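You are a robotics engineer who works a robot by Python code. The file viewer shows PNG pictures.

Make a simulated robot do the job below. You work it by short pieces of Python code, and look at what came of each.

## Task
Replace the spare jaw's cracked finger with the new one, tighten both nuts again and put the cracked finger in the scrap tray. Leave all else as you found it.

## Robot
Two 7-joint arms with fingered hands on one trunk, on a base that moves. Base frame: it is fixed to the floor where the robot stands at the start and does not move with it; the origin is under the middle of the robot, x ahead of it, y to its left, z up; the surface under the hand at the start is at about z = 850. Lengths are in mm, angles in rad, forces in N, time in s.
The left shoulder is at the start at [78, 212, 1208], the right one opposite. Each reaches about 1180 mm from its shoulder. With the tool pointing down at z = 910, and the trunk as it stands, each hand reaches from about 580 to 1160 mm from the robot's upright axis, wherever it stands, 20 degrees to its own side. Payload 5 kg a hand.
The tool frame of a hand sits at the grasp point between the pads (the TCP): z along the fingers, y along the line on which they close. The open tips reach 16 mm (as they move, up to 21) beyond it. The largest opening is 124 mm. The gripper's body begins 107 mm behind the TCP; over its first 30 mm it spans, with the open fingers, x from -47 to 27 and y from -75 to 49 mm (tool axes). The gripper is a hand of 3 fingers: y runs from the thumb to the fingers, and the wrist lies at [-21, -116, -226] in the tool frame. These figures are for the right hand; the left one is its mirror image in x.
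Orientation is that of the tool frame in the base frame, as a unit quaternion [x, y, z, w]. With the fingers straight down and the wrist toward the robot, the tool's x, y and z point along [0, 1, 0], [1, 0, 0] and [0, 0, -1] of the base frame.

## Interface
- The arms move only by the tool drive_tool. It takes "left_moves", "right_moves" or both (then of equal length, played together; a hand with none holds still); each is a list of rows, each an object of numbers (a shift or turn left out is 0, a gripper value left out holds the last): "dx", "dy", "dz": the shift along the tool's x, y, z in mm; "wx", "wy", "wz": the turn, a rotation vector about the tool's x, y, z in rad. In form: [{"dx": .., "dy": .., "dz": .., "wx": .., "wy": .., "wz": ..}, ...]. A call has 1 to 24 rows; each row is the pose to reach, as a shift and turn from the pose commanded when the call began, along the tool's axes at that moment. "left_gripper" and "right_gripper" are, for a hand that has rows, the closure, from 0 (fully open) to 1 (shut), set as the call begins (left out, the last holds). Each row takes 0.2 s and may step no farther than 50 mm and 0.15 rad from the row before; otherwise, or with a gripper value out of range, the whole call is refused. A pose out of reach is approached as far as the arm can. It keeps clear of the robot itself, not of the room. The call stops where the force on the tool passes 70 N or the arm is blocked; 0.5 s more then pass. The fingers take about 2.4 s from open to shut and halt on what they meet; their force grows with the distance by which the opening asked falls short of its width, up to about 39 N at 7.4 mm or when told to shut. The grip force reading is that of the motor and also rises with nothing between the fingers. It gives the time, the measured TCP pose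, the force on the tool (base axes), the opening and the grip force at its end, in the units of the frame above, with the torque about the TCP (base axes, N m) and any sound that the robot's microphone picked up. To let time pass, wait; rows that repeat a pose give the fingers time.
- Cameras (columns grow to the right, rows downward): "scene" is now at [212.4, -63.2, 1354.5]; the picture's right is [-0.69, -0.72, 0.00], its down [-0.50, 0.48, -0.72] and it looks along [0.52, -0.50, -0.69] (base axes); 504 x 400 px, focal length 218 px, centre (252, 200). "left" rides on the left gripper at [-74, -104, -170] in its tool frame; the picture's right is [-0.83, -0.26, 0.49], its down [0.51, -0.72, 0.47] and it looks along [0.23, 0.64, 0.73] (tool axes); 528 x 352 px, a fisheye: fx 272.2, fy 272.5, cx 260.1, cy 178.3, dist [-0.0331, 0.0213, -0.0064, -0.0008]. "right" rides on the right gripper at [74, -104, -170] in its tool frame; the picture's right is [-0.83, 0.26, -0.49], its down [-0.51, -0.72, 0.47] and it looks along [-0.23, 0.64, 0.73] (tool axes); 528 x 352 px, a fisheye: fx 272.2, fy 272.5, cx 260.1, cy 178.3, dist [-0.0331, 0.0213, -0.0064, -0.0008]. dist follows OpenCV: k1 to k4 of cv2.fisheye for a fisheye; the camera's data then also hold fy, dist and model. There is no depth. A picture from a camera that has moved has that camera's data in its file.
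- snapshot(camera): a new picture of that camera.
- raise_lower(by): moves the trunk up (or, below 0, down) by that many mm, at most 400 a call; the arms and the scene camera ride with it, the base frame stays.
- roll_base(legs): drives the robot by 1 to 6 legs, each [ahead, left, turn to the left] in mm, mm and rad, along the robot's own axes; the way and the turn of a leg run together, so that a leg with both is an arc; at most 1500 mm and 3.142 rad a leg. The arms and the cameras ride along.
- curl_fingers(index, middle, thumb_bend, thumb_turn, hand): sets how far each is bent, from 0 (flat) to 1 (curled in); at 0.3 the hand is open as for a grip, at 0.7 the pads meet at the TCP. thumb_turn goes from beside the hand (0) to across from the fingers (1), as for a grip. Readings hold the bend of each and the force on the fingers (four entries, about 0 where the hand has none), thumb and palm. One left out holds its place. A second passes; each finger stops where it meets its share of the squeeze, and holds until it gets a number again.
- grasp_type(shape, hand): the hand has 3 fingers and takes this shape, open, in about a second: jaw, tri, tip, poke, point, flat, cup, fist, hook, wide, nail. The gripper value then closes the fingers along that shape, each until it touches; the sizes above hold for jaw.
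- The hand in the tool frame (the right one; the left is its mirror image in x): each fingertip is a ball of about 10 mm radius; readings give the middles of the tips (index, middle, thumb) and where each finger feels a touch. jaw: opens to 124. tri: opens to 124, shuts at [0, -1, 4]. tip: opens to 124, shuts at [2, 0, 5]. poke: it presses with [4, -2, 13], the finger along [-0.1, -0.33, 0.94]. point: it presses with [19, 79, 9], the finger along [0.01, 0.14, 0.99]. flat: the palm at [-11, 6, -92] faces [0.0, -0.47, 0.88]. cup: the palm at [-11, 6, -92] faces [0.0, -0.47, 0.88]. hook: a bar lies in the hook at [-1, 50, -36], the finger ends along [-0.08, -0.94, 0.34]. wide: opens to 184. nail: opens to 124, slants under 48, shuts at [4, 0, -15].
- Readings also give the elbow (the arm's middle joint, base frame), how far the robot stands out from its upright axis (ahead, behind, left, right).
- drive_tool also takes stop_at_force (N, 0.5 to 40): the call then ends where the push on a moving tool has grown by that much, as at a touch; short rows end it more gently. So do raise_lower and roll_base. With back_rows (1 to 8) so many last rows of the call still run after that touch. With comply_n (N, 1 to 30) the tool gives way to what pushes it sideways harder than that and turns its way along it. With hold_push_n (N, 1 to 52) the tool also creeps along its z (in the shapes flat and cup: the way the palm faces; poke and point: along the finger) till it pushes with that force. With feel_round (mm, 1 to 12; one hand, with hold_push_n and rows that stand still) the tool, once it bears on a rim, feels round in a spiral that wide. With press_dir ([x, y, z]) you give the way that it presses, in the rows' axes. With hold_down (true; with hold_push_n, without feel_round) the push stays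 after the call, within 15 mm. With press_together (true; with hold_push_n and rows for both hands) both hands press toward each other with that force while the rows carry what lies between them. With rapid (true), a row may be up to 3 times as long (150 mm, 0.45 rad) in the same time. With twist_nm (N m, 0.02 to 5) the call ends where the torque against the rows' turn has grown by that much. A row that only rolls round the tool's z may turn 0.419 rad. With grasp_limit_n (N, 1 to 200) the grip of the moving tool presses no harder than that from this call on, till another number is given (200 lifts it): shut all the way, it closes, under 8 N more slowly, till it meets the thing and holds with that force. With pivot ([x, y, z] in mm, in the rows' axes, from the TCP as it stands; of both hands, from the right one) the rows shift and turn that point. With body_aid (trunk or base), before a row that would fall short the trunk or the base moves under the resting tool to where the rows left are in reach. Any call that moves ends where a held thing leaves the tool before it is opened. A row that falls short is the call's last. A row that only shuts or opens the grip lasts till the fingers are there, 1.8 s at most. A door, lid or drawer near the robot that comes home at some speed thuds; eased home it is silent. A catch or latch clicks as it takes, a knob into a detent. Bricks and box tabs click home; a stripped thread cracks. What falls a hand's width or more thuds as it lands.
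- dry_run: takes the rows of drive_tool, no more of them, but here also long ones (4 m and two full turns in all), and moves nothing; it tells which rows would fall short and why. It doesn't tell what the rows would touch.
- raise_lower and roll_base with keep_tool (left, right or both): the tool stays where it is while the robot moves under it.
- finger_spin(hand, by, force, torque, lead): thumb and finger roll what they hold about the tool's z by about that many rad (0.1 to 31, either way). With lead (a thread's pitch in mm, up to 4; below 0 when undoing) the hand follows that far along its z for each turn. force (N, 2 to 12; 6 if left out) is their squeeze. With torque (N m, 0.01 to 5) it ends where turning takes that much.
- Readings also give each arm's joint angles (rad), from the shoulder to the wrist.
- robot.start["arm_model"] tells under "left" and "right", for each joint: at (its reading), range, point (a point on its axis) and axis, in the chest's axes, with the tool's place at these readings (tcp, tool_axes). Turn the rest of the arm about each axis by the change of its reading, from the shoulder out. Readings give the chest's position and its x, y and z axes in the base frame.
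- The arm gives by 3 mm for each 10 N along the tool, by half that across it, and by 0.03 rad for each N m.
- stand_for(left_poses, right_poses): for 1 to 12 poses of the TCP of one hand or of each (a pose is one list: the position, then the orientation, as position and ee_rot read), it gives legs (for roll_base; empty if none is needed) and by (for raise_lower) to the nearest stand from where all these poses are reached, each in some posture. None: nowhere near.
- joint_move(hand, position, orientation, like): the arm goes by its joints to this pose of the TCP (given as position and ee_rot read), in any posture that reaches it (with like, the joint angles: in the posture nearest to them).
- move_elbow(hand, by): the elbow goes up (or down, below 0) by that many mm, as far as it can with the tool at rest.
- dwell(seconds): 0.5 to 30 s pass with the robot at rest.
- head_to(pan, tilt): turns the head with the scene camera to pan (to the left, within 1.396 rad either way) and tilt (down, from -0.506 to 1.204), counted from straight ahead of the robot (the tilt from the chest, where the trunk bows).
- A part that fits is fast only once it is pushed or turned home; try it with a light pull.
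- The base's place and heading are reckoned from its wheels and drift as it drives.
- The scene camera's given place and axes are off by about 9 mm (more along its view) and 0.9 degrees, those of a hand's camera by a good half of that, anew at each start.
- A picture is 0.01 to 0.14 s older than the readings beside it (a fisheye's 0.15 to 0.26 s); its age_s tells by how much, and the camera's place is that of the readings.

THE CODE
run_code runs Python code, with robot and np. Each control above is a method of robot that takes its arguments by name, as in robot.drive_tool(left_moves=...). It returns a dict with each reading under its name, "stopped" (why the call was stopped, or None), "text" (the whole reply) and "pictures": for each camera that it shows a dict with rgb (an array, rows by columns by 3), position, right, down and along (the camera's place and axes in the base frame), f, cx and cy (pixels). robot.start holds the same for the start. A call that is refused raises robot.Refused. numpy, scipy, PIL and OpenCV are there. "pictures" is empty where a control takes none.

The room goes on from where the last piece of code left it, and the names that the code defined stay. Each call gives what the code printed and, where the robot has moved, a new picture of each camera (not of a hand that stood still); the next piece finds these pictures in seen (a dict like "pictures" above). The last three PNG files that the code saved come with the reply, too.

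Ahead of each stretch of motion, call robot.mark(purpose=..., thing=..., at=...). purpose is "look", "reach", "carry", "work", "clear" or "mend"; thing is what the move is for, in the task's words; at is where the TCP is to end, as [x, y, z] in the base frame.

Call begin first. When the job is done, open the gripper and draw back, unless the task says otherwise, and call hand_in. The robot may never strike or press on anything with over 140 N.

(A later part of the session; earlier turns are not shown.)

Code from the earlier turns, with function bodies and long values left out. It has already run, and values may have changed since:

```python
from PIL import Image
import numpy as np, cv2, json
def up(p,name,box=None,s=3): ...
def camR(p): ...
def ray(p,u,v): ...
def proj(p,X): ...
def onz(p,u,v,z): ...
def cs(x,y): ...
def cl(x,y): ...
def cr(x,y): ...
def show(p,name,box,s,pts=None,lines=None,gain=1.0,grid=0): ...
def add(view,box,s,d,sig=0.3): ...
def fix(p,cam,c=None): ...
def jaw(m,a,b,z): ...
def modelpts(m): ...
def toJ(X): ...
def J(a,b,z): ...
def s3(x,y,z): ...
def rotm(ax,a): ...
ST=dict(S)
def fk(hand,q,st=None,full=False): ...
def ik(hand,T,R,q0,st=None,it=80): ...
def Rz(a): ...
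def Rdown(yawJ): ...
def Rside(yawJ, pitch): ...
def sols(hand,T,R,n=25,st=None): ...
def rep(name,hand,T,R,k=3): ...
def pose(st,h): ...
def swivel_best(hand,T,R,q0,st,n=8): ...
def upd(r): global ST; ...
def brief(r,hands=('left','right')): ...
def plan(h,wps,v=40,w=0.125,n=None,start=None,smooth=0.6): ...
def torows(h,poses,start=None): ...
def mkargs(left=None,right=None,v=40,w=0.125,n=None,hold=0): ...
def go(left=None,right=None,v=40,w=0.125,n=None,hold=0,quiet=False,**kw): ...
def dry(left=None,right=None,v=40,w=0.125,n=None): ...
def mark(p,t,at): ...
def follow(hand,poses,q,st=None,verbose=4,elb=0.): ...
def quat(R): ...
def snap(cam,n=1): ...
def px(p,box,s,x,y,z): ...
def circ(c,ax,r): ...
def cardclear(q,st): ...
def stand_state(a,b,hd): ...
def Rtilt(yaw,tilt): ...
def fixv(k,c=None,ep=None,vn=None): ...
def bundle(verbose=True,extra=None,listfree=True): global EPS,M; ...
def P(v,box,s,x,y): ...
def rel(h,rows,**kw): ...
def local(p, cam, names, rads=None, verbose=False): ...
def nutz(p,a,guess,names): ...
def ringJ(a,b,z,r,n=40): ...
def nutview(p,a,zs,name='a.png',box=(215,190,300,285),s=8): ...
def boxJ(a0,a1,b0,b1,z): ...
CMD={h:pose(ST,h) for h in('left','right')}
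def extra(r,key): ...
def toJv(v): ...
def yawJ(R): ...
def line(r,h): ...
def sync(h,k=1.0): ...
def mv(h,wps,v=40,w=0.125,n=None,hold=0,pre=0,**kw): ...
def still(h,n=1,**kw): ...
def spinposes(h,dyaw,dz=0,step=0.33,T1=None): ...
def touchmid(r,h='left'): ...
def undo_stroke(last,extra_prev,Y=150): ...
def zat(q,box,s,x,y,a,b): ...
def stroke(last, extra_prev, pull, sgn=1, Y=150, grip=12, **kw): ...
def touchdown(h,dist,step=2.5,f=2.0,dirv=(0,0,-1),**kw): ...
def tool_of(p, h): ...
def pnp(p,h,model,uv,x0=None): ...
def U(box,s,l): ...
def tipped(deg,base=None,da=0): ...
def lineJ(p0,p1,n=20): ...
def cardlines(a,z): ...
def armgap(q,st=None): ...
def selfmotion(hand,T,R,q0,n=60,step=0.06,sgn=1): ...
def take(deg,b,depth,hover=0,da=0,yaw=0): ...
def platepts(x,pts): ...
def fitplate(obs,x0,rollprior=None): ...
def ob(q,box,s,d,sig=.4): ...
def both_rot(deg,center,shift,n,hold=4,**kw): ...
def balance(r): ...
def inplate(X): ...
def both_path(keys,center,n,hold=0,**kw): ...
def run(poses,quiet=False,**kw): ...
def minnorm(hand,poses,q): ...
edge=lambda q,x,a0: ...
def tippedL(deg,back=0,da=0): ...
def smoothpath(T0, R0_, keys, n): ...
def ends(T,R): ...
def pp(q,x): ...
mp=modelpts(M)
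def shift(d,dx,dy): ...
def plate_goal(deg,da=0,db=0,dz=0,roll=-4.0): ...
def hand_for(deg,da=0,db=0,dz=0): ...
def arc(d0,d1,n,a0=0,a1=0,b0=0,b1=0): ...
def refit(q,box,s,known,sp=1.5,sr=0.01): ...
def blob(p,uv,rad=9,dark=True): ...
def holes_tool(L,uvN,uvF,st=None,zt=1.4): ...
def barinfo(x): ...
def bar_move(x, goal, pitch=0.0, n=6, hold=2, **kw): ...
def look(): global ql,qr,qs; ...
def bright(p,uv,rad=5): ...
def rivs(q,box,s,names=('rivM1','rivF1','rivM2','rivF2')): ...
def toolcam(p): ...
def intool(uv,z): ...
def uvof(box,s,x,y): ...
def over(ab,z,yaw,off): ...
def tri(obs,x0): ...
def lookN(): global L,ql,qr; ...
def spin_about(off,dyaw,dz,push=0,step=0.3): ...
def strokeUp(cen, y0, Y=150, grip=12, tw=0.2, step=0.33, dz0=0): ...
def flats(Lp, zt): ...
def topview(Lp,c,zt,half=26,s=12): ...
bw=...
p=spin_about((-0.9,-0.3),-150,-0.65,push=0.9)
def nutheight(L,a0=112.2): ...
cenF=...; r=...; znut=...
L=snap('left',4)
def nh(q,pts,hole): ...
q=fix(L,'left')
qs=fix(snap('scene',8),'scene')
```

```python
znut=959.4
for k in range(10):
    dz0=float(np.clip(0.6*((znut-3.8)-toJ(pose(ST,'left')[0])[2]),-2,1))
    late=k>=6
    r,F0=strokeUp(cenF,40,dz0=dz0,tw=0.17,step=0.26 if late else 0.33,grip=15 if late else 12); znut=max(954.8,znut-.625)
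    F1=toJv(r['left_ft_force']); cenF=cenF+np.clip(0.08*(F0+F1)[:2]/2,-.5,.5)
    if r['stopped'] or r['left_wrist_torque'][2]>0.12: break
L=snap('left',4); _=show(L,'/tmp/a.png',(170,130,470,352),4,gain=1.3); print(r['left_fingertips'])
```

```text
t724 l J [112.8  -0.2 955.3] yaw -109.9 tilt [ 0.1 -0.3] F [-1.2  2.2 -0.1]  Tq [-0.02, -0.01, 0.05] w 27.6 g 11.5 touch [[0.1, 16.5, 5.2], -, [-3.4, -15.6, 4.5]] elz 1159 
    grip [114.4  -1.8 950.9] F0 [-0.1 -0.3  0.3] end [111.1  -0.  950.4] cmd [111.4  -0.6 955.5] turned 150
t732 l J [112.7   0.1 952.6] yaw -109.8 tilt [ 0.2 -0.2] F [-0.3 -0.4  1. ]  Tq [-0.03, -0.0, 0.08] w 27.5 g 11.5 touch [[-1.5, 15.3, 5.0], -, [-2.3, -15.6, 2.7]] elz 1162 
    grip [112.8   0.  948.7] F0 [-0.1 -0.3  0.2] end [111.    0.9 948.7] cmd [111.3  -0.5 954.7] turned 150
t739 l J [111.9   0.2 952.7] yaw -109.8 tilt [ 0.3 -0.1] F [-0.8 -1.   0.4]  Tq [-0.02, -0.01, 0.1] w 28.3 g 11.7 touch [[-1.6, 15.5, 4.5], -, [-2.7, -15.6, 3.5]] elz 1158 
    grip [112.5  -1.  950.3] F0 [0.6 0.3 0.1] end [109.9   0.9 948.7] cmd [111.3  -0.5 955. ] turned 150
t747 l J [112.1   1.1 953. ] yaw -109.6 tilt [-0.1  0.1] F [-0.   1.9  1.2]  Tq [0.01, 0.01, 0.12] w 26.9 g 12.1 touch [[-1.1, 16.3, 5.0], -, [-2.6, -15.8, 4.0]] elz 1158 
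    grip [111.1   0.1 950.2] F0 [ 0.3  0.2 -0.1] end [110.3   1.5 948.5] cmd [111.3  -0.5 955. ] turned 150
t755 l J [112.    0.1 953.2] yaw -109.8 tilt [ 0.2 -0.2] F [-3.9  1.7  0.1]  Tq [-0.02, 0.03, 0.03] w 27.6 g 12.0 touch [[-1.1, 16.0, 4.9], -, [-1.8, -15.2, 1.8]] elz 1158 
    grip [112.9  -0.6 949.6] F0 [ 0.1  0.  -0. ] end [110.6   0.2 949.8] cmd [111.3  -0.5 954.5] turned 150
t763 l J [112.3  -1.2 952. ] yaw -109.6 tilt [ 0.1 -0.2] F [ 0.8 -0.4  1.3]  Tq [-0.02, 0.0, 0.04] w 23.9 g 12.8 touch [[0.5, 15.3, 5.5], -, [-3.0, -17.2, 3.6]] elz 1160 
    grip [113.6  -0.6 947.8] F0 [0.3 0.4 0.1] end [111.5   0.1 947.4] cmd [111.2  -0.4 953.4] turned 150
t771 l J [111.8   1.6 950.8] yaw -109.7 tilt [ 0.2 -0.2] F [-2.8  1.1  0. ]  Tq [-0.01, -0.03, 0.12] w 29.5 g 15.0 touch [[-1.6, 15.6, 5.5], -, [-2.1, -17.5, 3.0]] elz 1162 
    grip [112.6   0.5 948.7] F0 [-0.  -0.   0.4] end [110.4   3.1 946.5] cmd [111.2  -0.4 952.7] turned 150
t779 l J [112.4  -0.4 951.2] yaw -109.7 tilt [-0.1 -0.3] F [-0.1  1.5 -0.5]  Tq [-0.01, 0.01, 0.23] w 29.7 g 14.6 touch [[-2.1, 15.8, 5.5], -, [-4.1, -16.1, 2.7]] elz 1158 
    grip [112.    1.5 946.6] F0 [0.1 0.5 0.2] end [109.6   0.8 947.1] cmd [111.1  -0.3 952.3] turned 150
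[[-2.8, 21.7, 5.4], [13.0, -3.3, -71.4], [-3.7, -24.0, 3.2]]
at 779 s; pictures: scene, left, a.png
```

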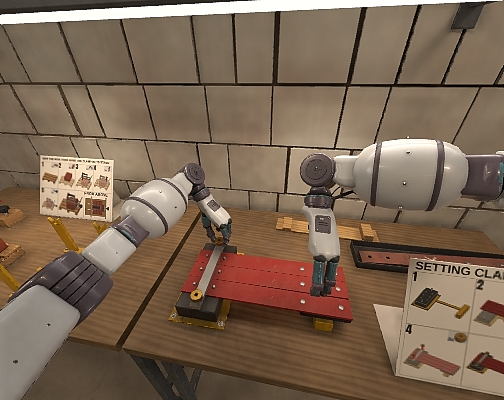

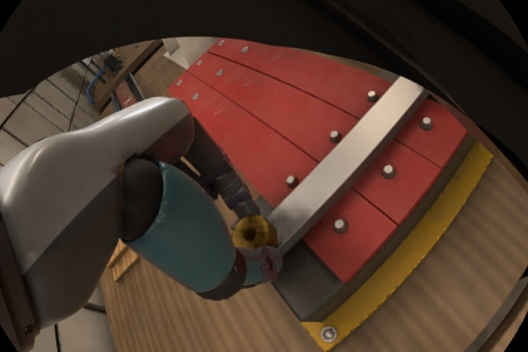

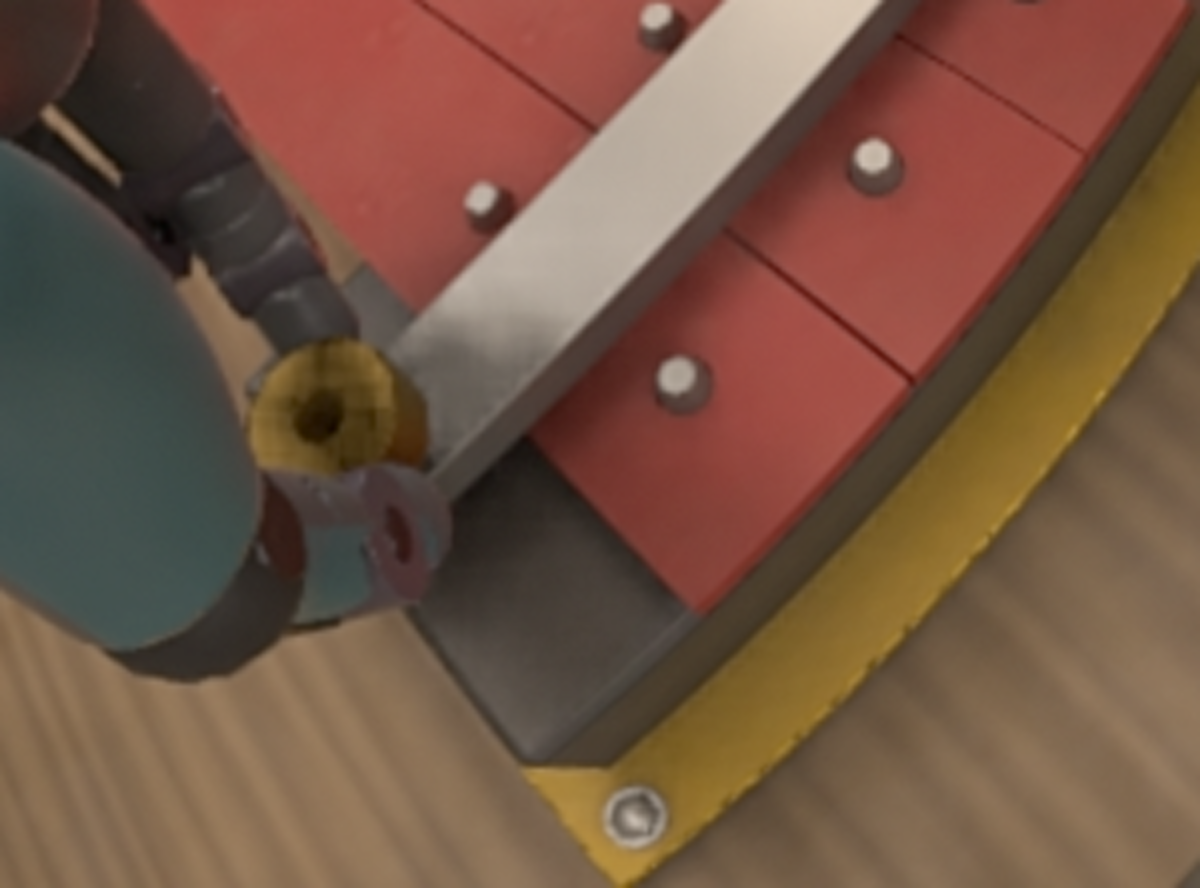

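```python
T0,R0_=CMD['left']; p=spinposes('left',-15-yawJ(R0_),-0.5,step=0.38)
r=run({'left':[CMD['left']]+p},left_gripper=0.63)
LO=snap('left',8); STO=dict(ST)
r=still('left',left_gripper=1.0,grasp_limit_n=38); print(r['left_fingertips'])
LS=[(snap('left',8),yawJ(pose(r,'left')[1]))]
for k in range(4):
    T0,R0_=CMD['left']
    p=[(T0,R0_@Rz(np.radians(a))) for a in((3,7,11,15) if k==0 else (3,6,9,11))]
    r=run({'left':p}); print(r['left_fingertips'],r['left_finger forces'])
    LS.append((snap('left',8),yawJ(pose(r,'left')[1])))
    if r['stopped'] or r['left_wrist_torque'][2]>0.45 or np.linalg.norm(r['left_ft_force'][:2])>9: break
ims=[topview(LO,(0,-1),-3.5,s=8)]+[topview(x_,(0,-1),-3.5,s=8) for x_,_ in LS]
while len(ims)<6: ims.append(ims[0]*0)
Image.fromarray(np.vstack([np.hstack(ims[:3]),np.hstack(ims[3:])])).save('/tmp/a.png')
```

```text
t782 l J [113.6  -0.4 950.5] yaw -14.6 tilt [-0.1 -0.4] F [-0.4 -0.  -0.8]  Tq [-0.0, 0.03, -0.03] w 46.9 g 0.1 touch None elz 1058 
t784 l J [112.5   1.9 950.6] yaw -14.9 tilt [ 0.1 -0.2] F [1.5 2.3 0.6] mF [0.63, 0.07, 0.15] Tq [-0.01, -0.08, 0.23] w 27.4 g 37.8 touch [[-3.6, 14.9, 5.7], -, [-0.9, -15.2, 2.4]] elz 1058 
[[-4.1, 21.4, 4.9], [12.9, -4.2, -58.7], [-0.9, -23.8, 3.1]]
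t785 l J [113.8   2.  949.1] yaw -29.2 tilt [0.3 0.2] F [ 1.   4.7 -0.1]  Tq [0.04, -0.05, 0.41] w 23.6 g 38.2 touch [[-3.3, 15.9, 4.7], -, [-5.3, -15.8, 4.0]] elz 1072 
[[-2.6, 21.7, 4.9], [12.8, -3.4, -71.2], [-7.7, -23.3, 2.7]] [38.1, 0.0, 0.1, 0.0, 37.7, 0.0]
   !! left off its aim by [-1.7 -4.3 -2. ]
t786 l J [109.4  -4.7 949.8] yaw -40.5 tilt [-0.1 -0.2] F [-7.9 -7.2 -0.1]  Tq [-0.03, -0.05, 0.27] w 21.9 g 38.0 touch [[-1.2, 14.2, 5.3], -, [1.2, -16.2, 2.8]] elz 1078 
[[-2.3, 20.2, 5.0], [13.5, -2.9, -72.3], [-2.5, -22.3, 3.1]] [32.3, 0.1, 0.0, 0.1, 37.4, 0.0]
at 786 s; pictures: scene, left, a.png
```

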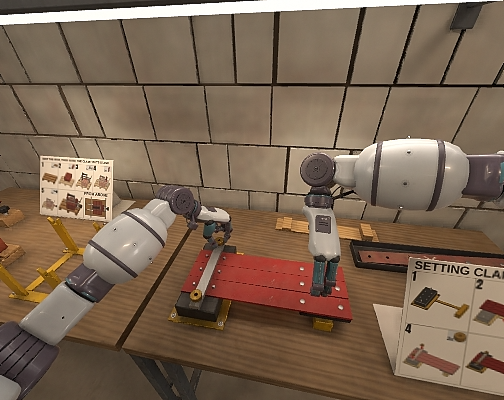

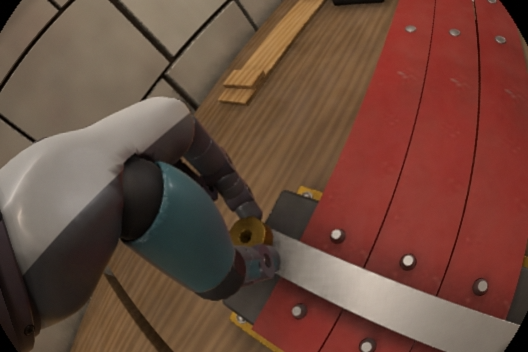

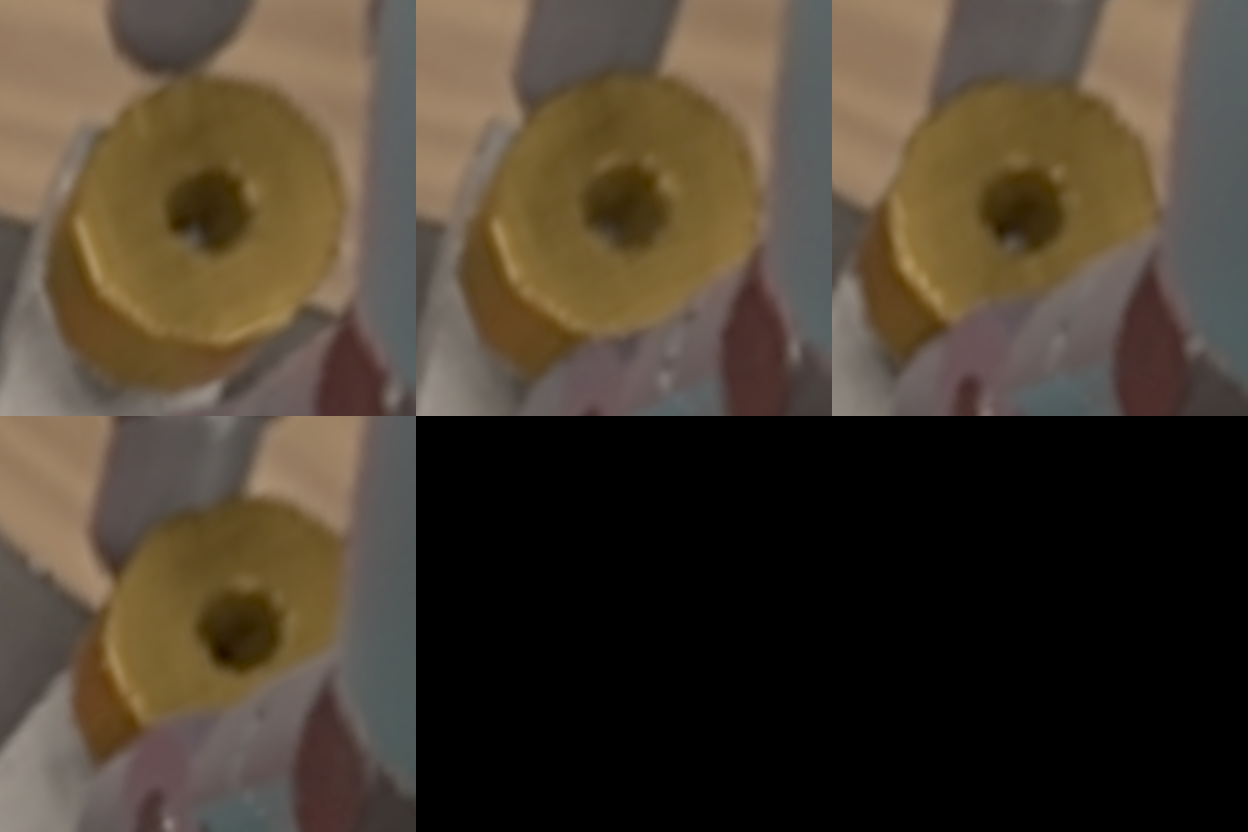

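```python
goal=J(10,150,1075)
mark('clear','far nut',goal)
r=still('left',left_gripper=0.55); sync('left')
T0,R0_=CMD['left']
r=mv('left',[(T0+[0,0,45],None),(J(90,35,1035),Rdown(-48)),(goal,Rdown(-65))],v=28,hold=2,left_gripper=0.0)
qs=fix(snap('scene',8),'scene'); ql=fix(snap('left',6),'left'); qr=fix(snap('right',4),'right')
NT=[J(-112.2,0,954.9),J(112.2,0,954.9)]
_=show(ql,'/tmp/a.png',(150,0,528,352),3.5,pts=proj(ql,np.r_[NT,[mp[n] for n in mp if n.startswith('pin')]]),gain=1.3)
_=show(qs,'/tmp/b.png',(150,200,504,350),4,pts=proj(qs,NT),gain=1.3)
```

```text
t788 l J [110.5  -3.4 948.7] yaw -40.5 tilt [-0.2 -0.3] F [-0.1 -0.3 -0.7] mF [-1.91, -2.09, 0.81] Tq [0.02, 0.02, -0.02] w 56.7 g 0.1 touch None elz 1081 
   !! left off its aim by [3.9 2.5 2.4]
t791 l J [  13.9  152.5 1077.4] yaw -65.2 tilt [0.3 0.1] F [0.1 0.8 0.1] mF [-0.09, -0.03, -0.08] Tq [0.0, 0.0, 0.0] w 119.2 g 0.1 touch None elz 1148
at 791 s; pictures: scene, left, a.png, b.png
```

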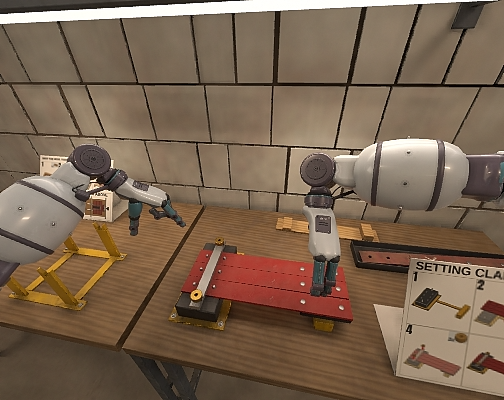

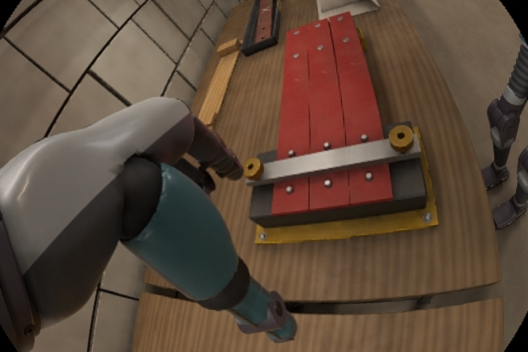

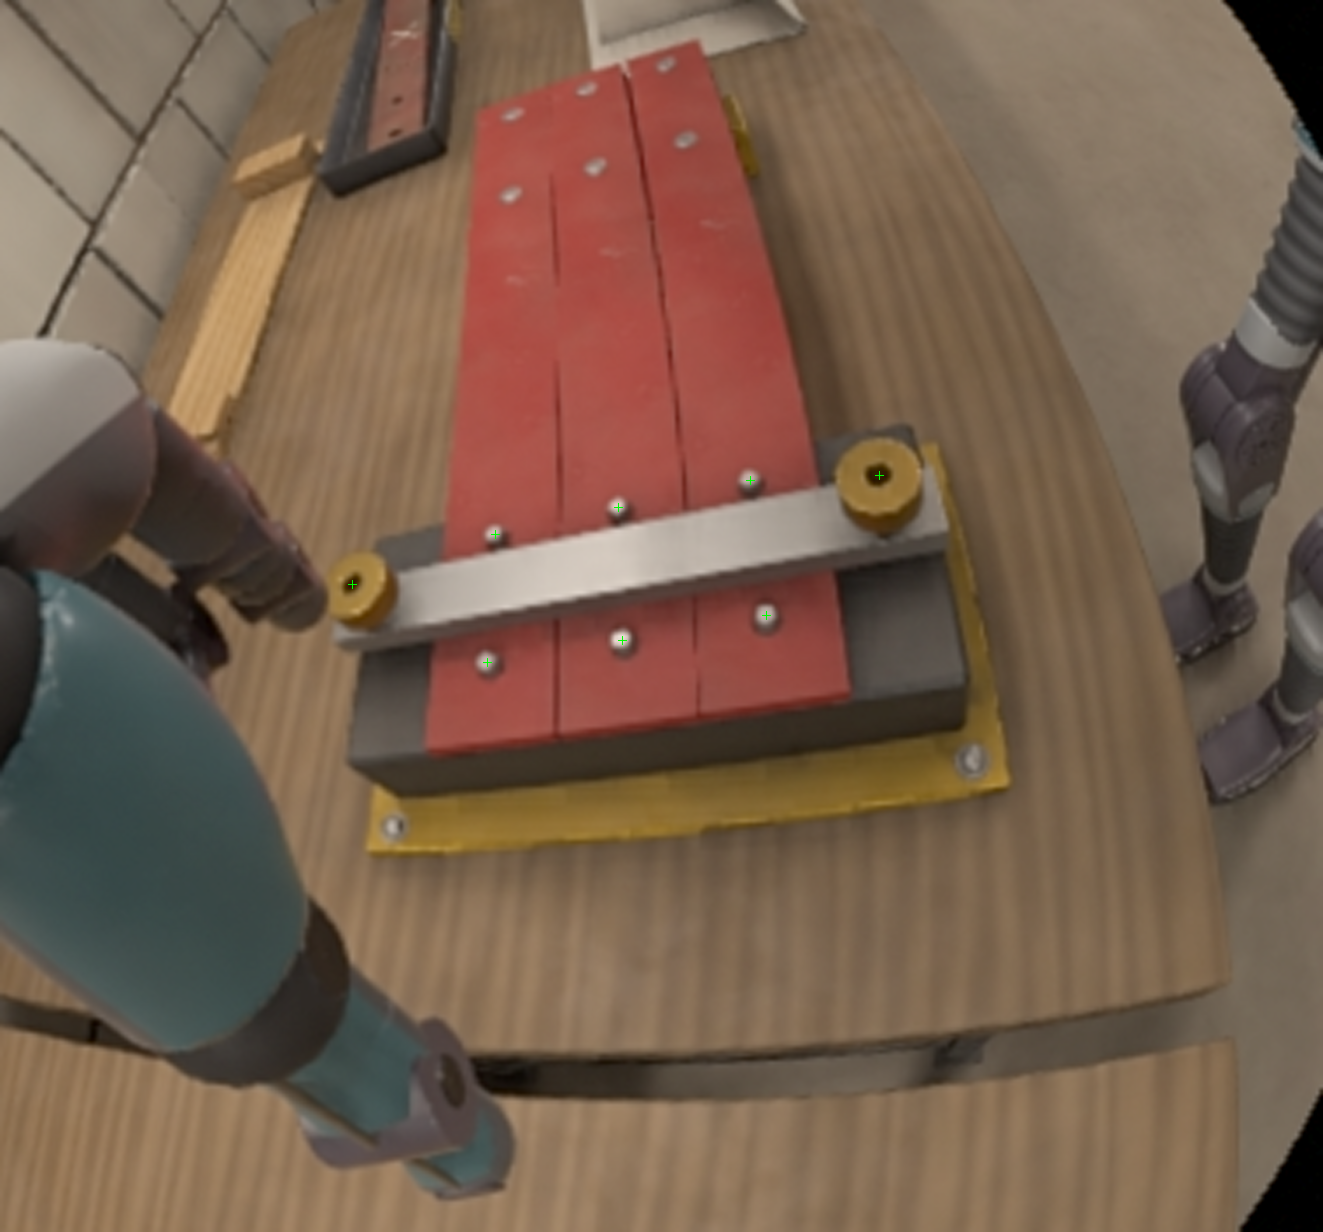

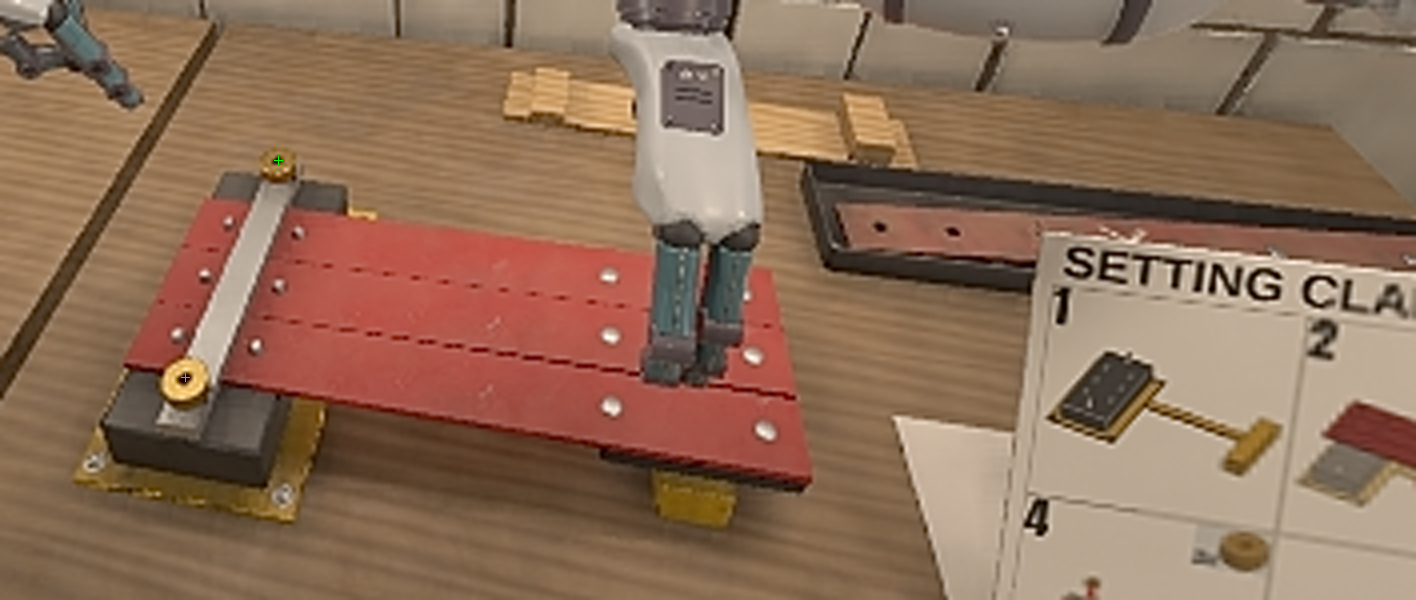

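Request:
hand_in()

```text
Handed in.
```

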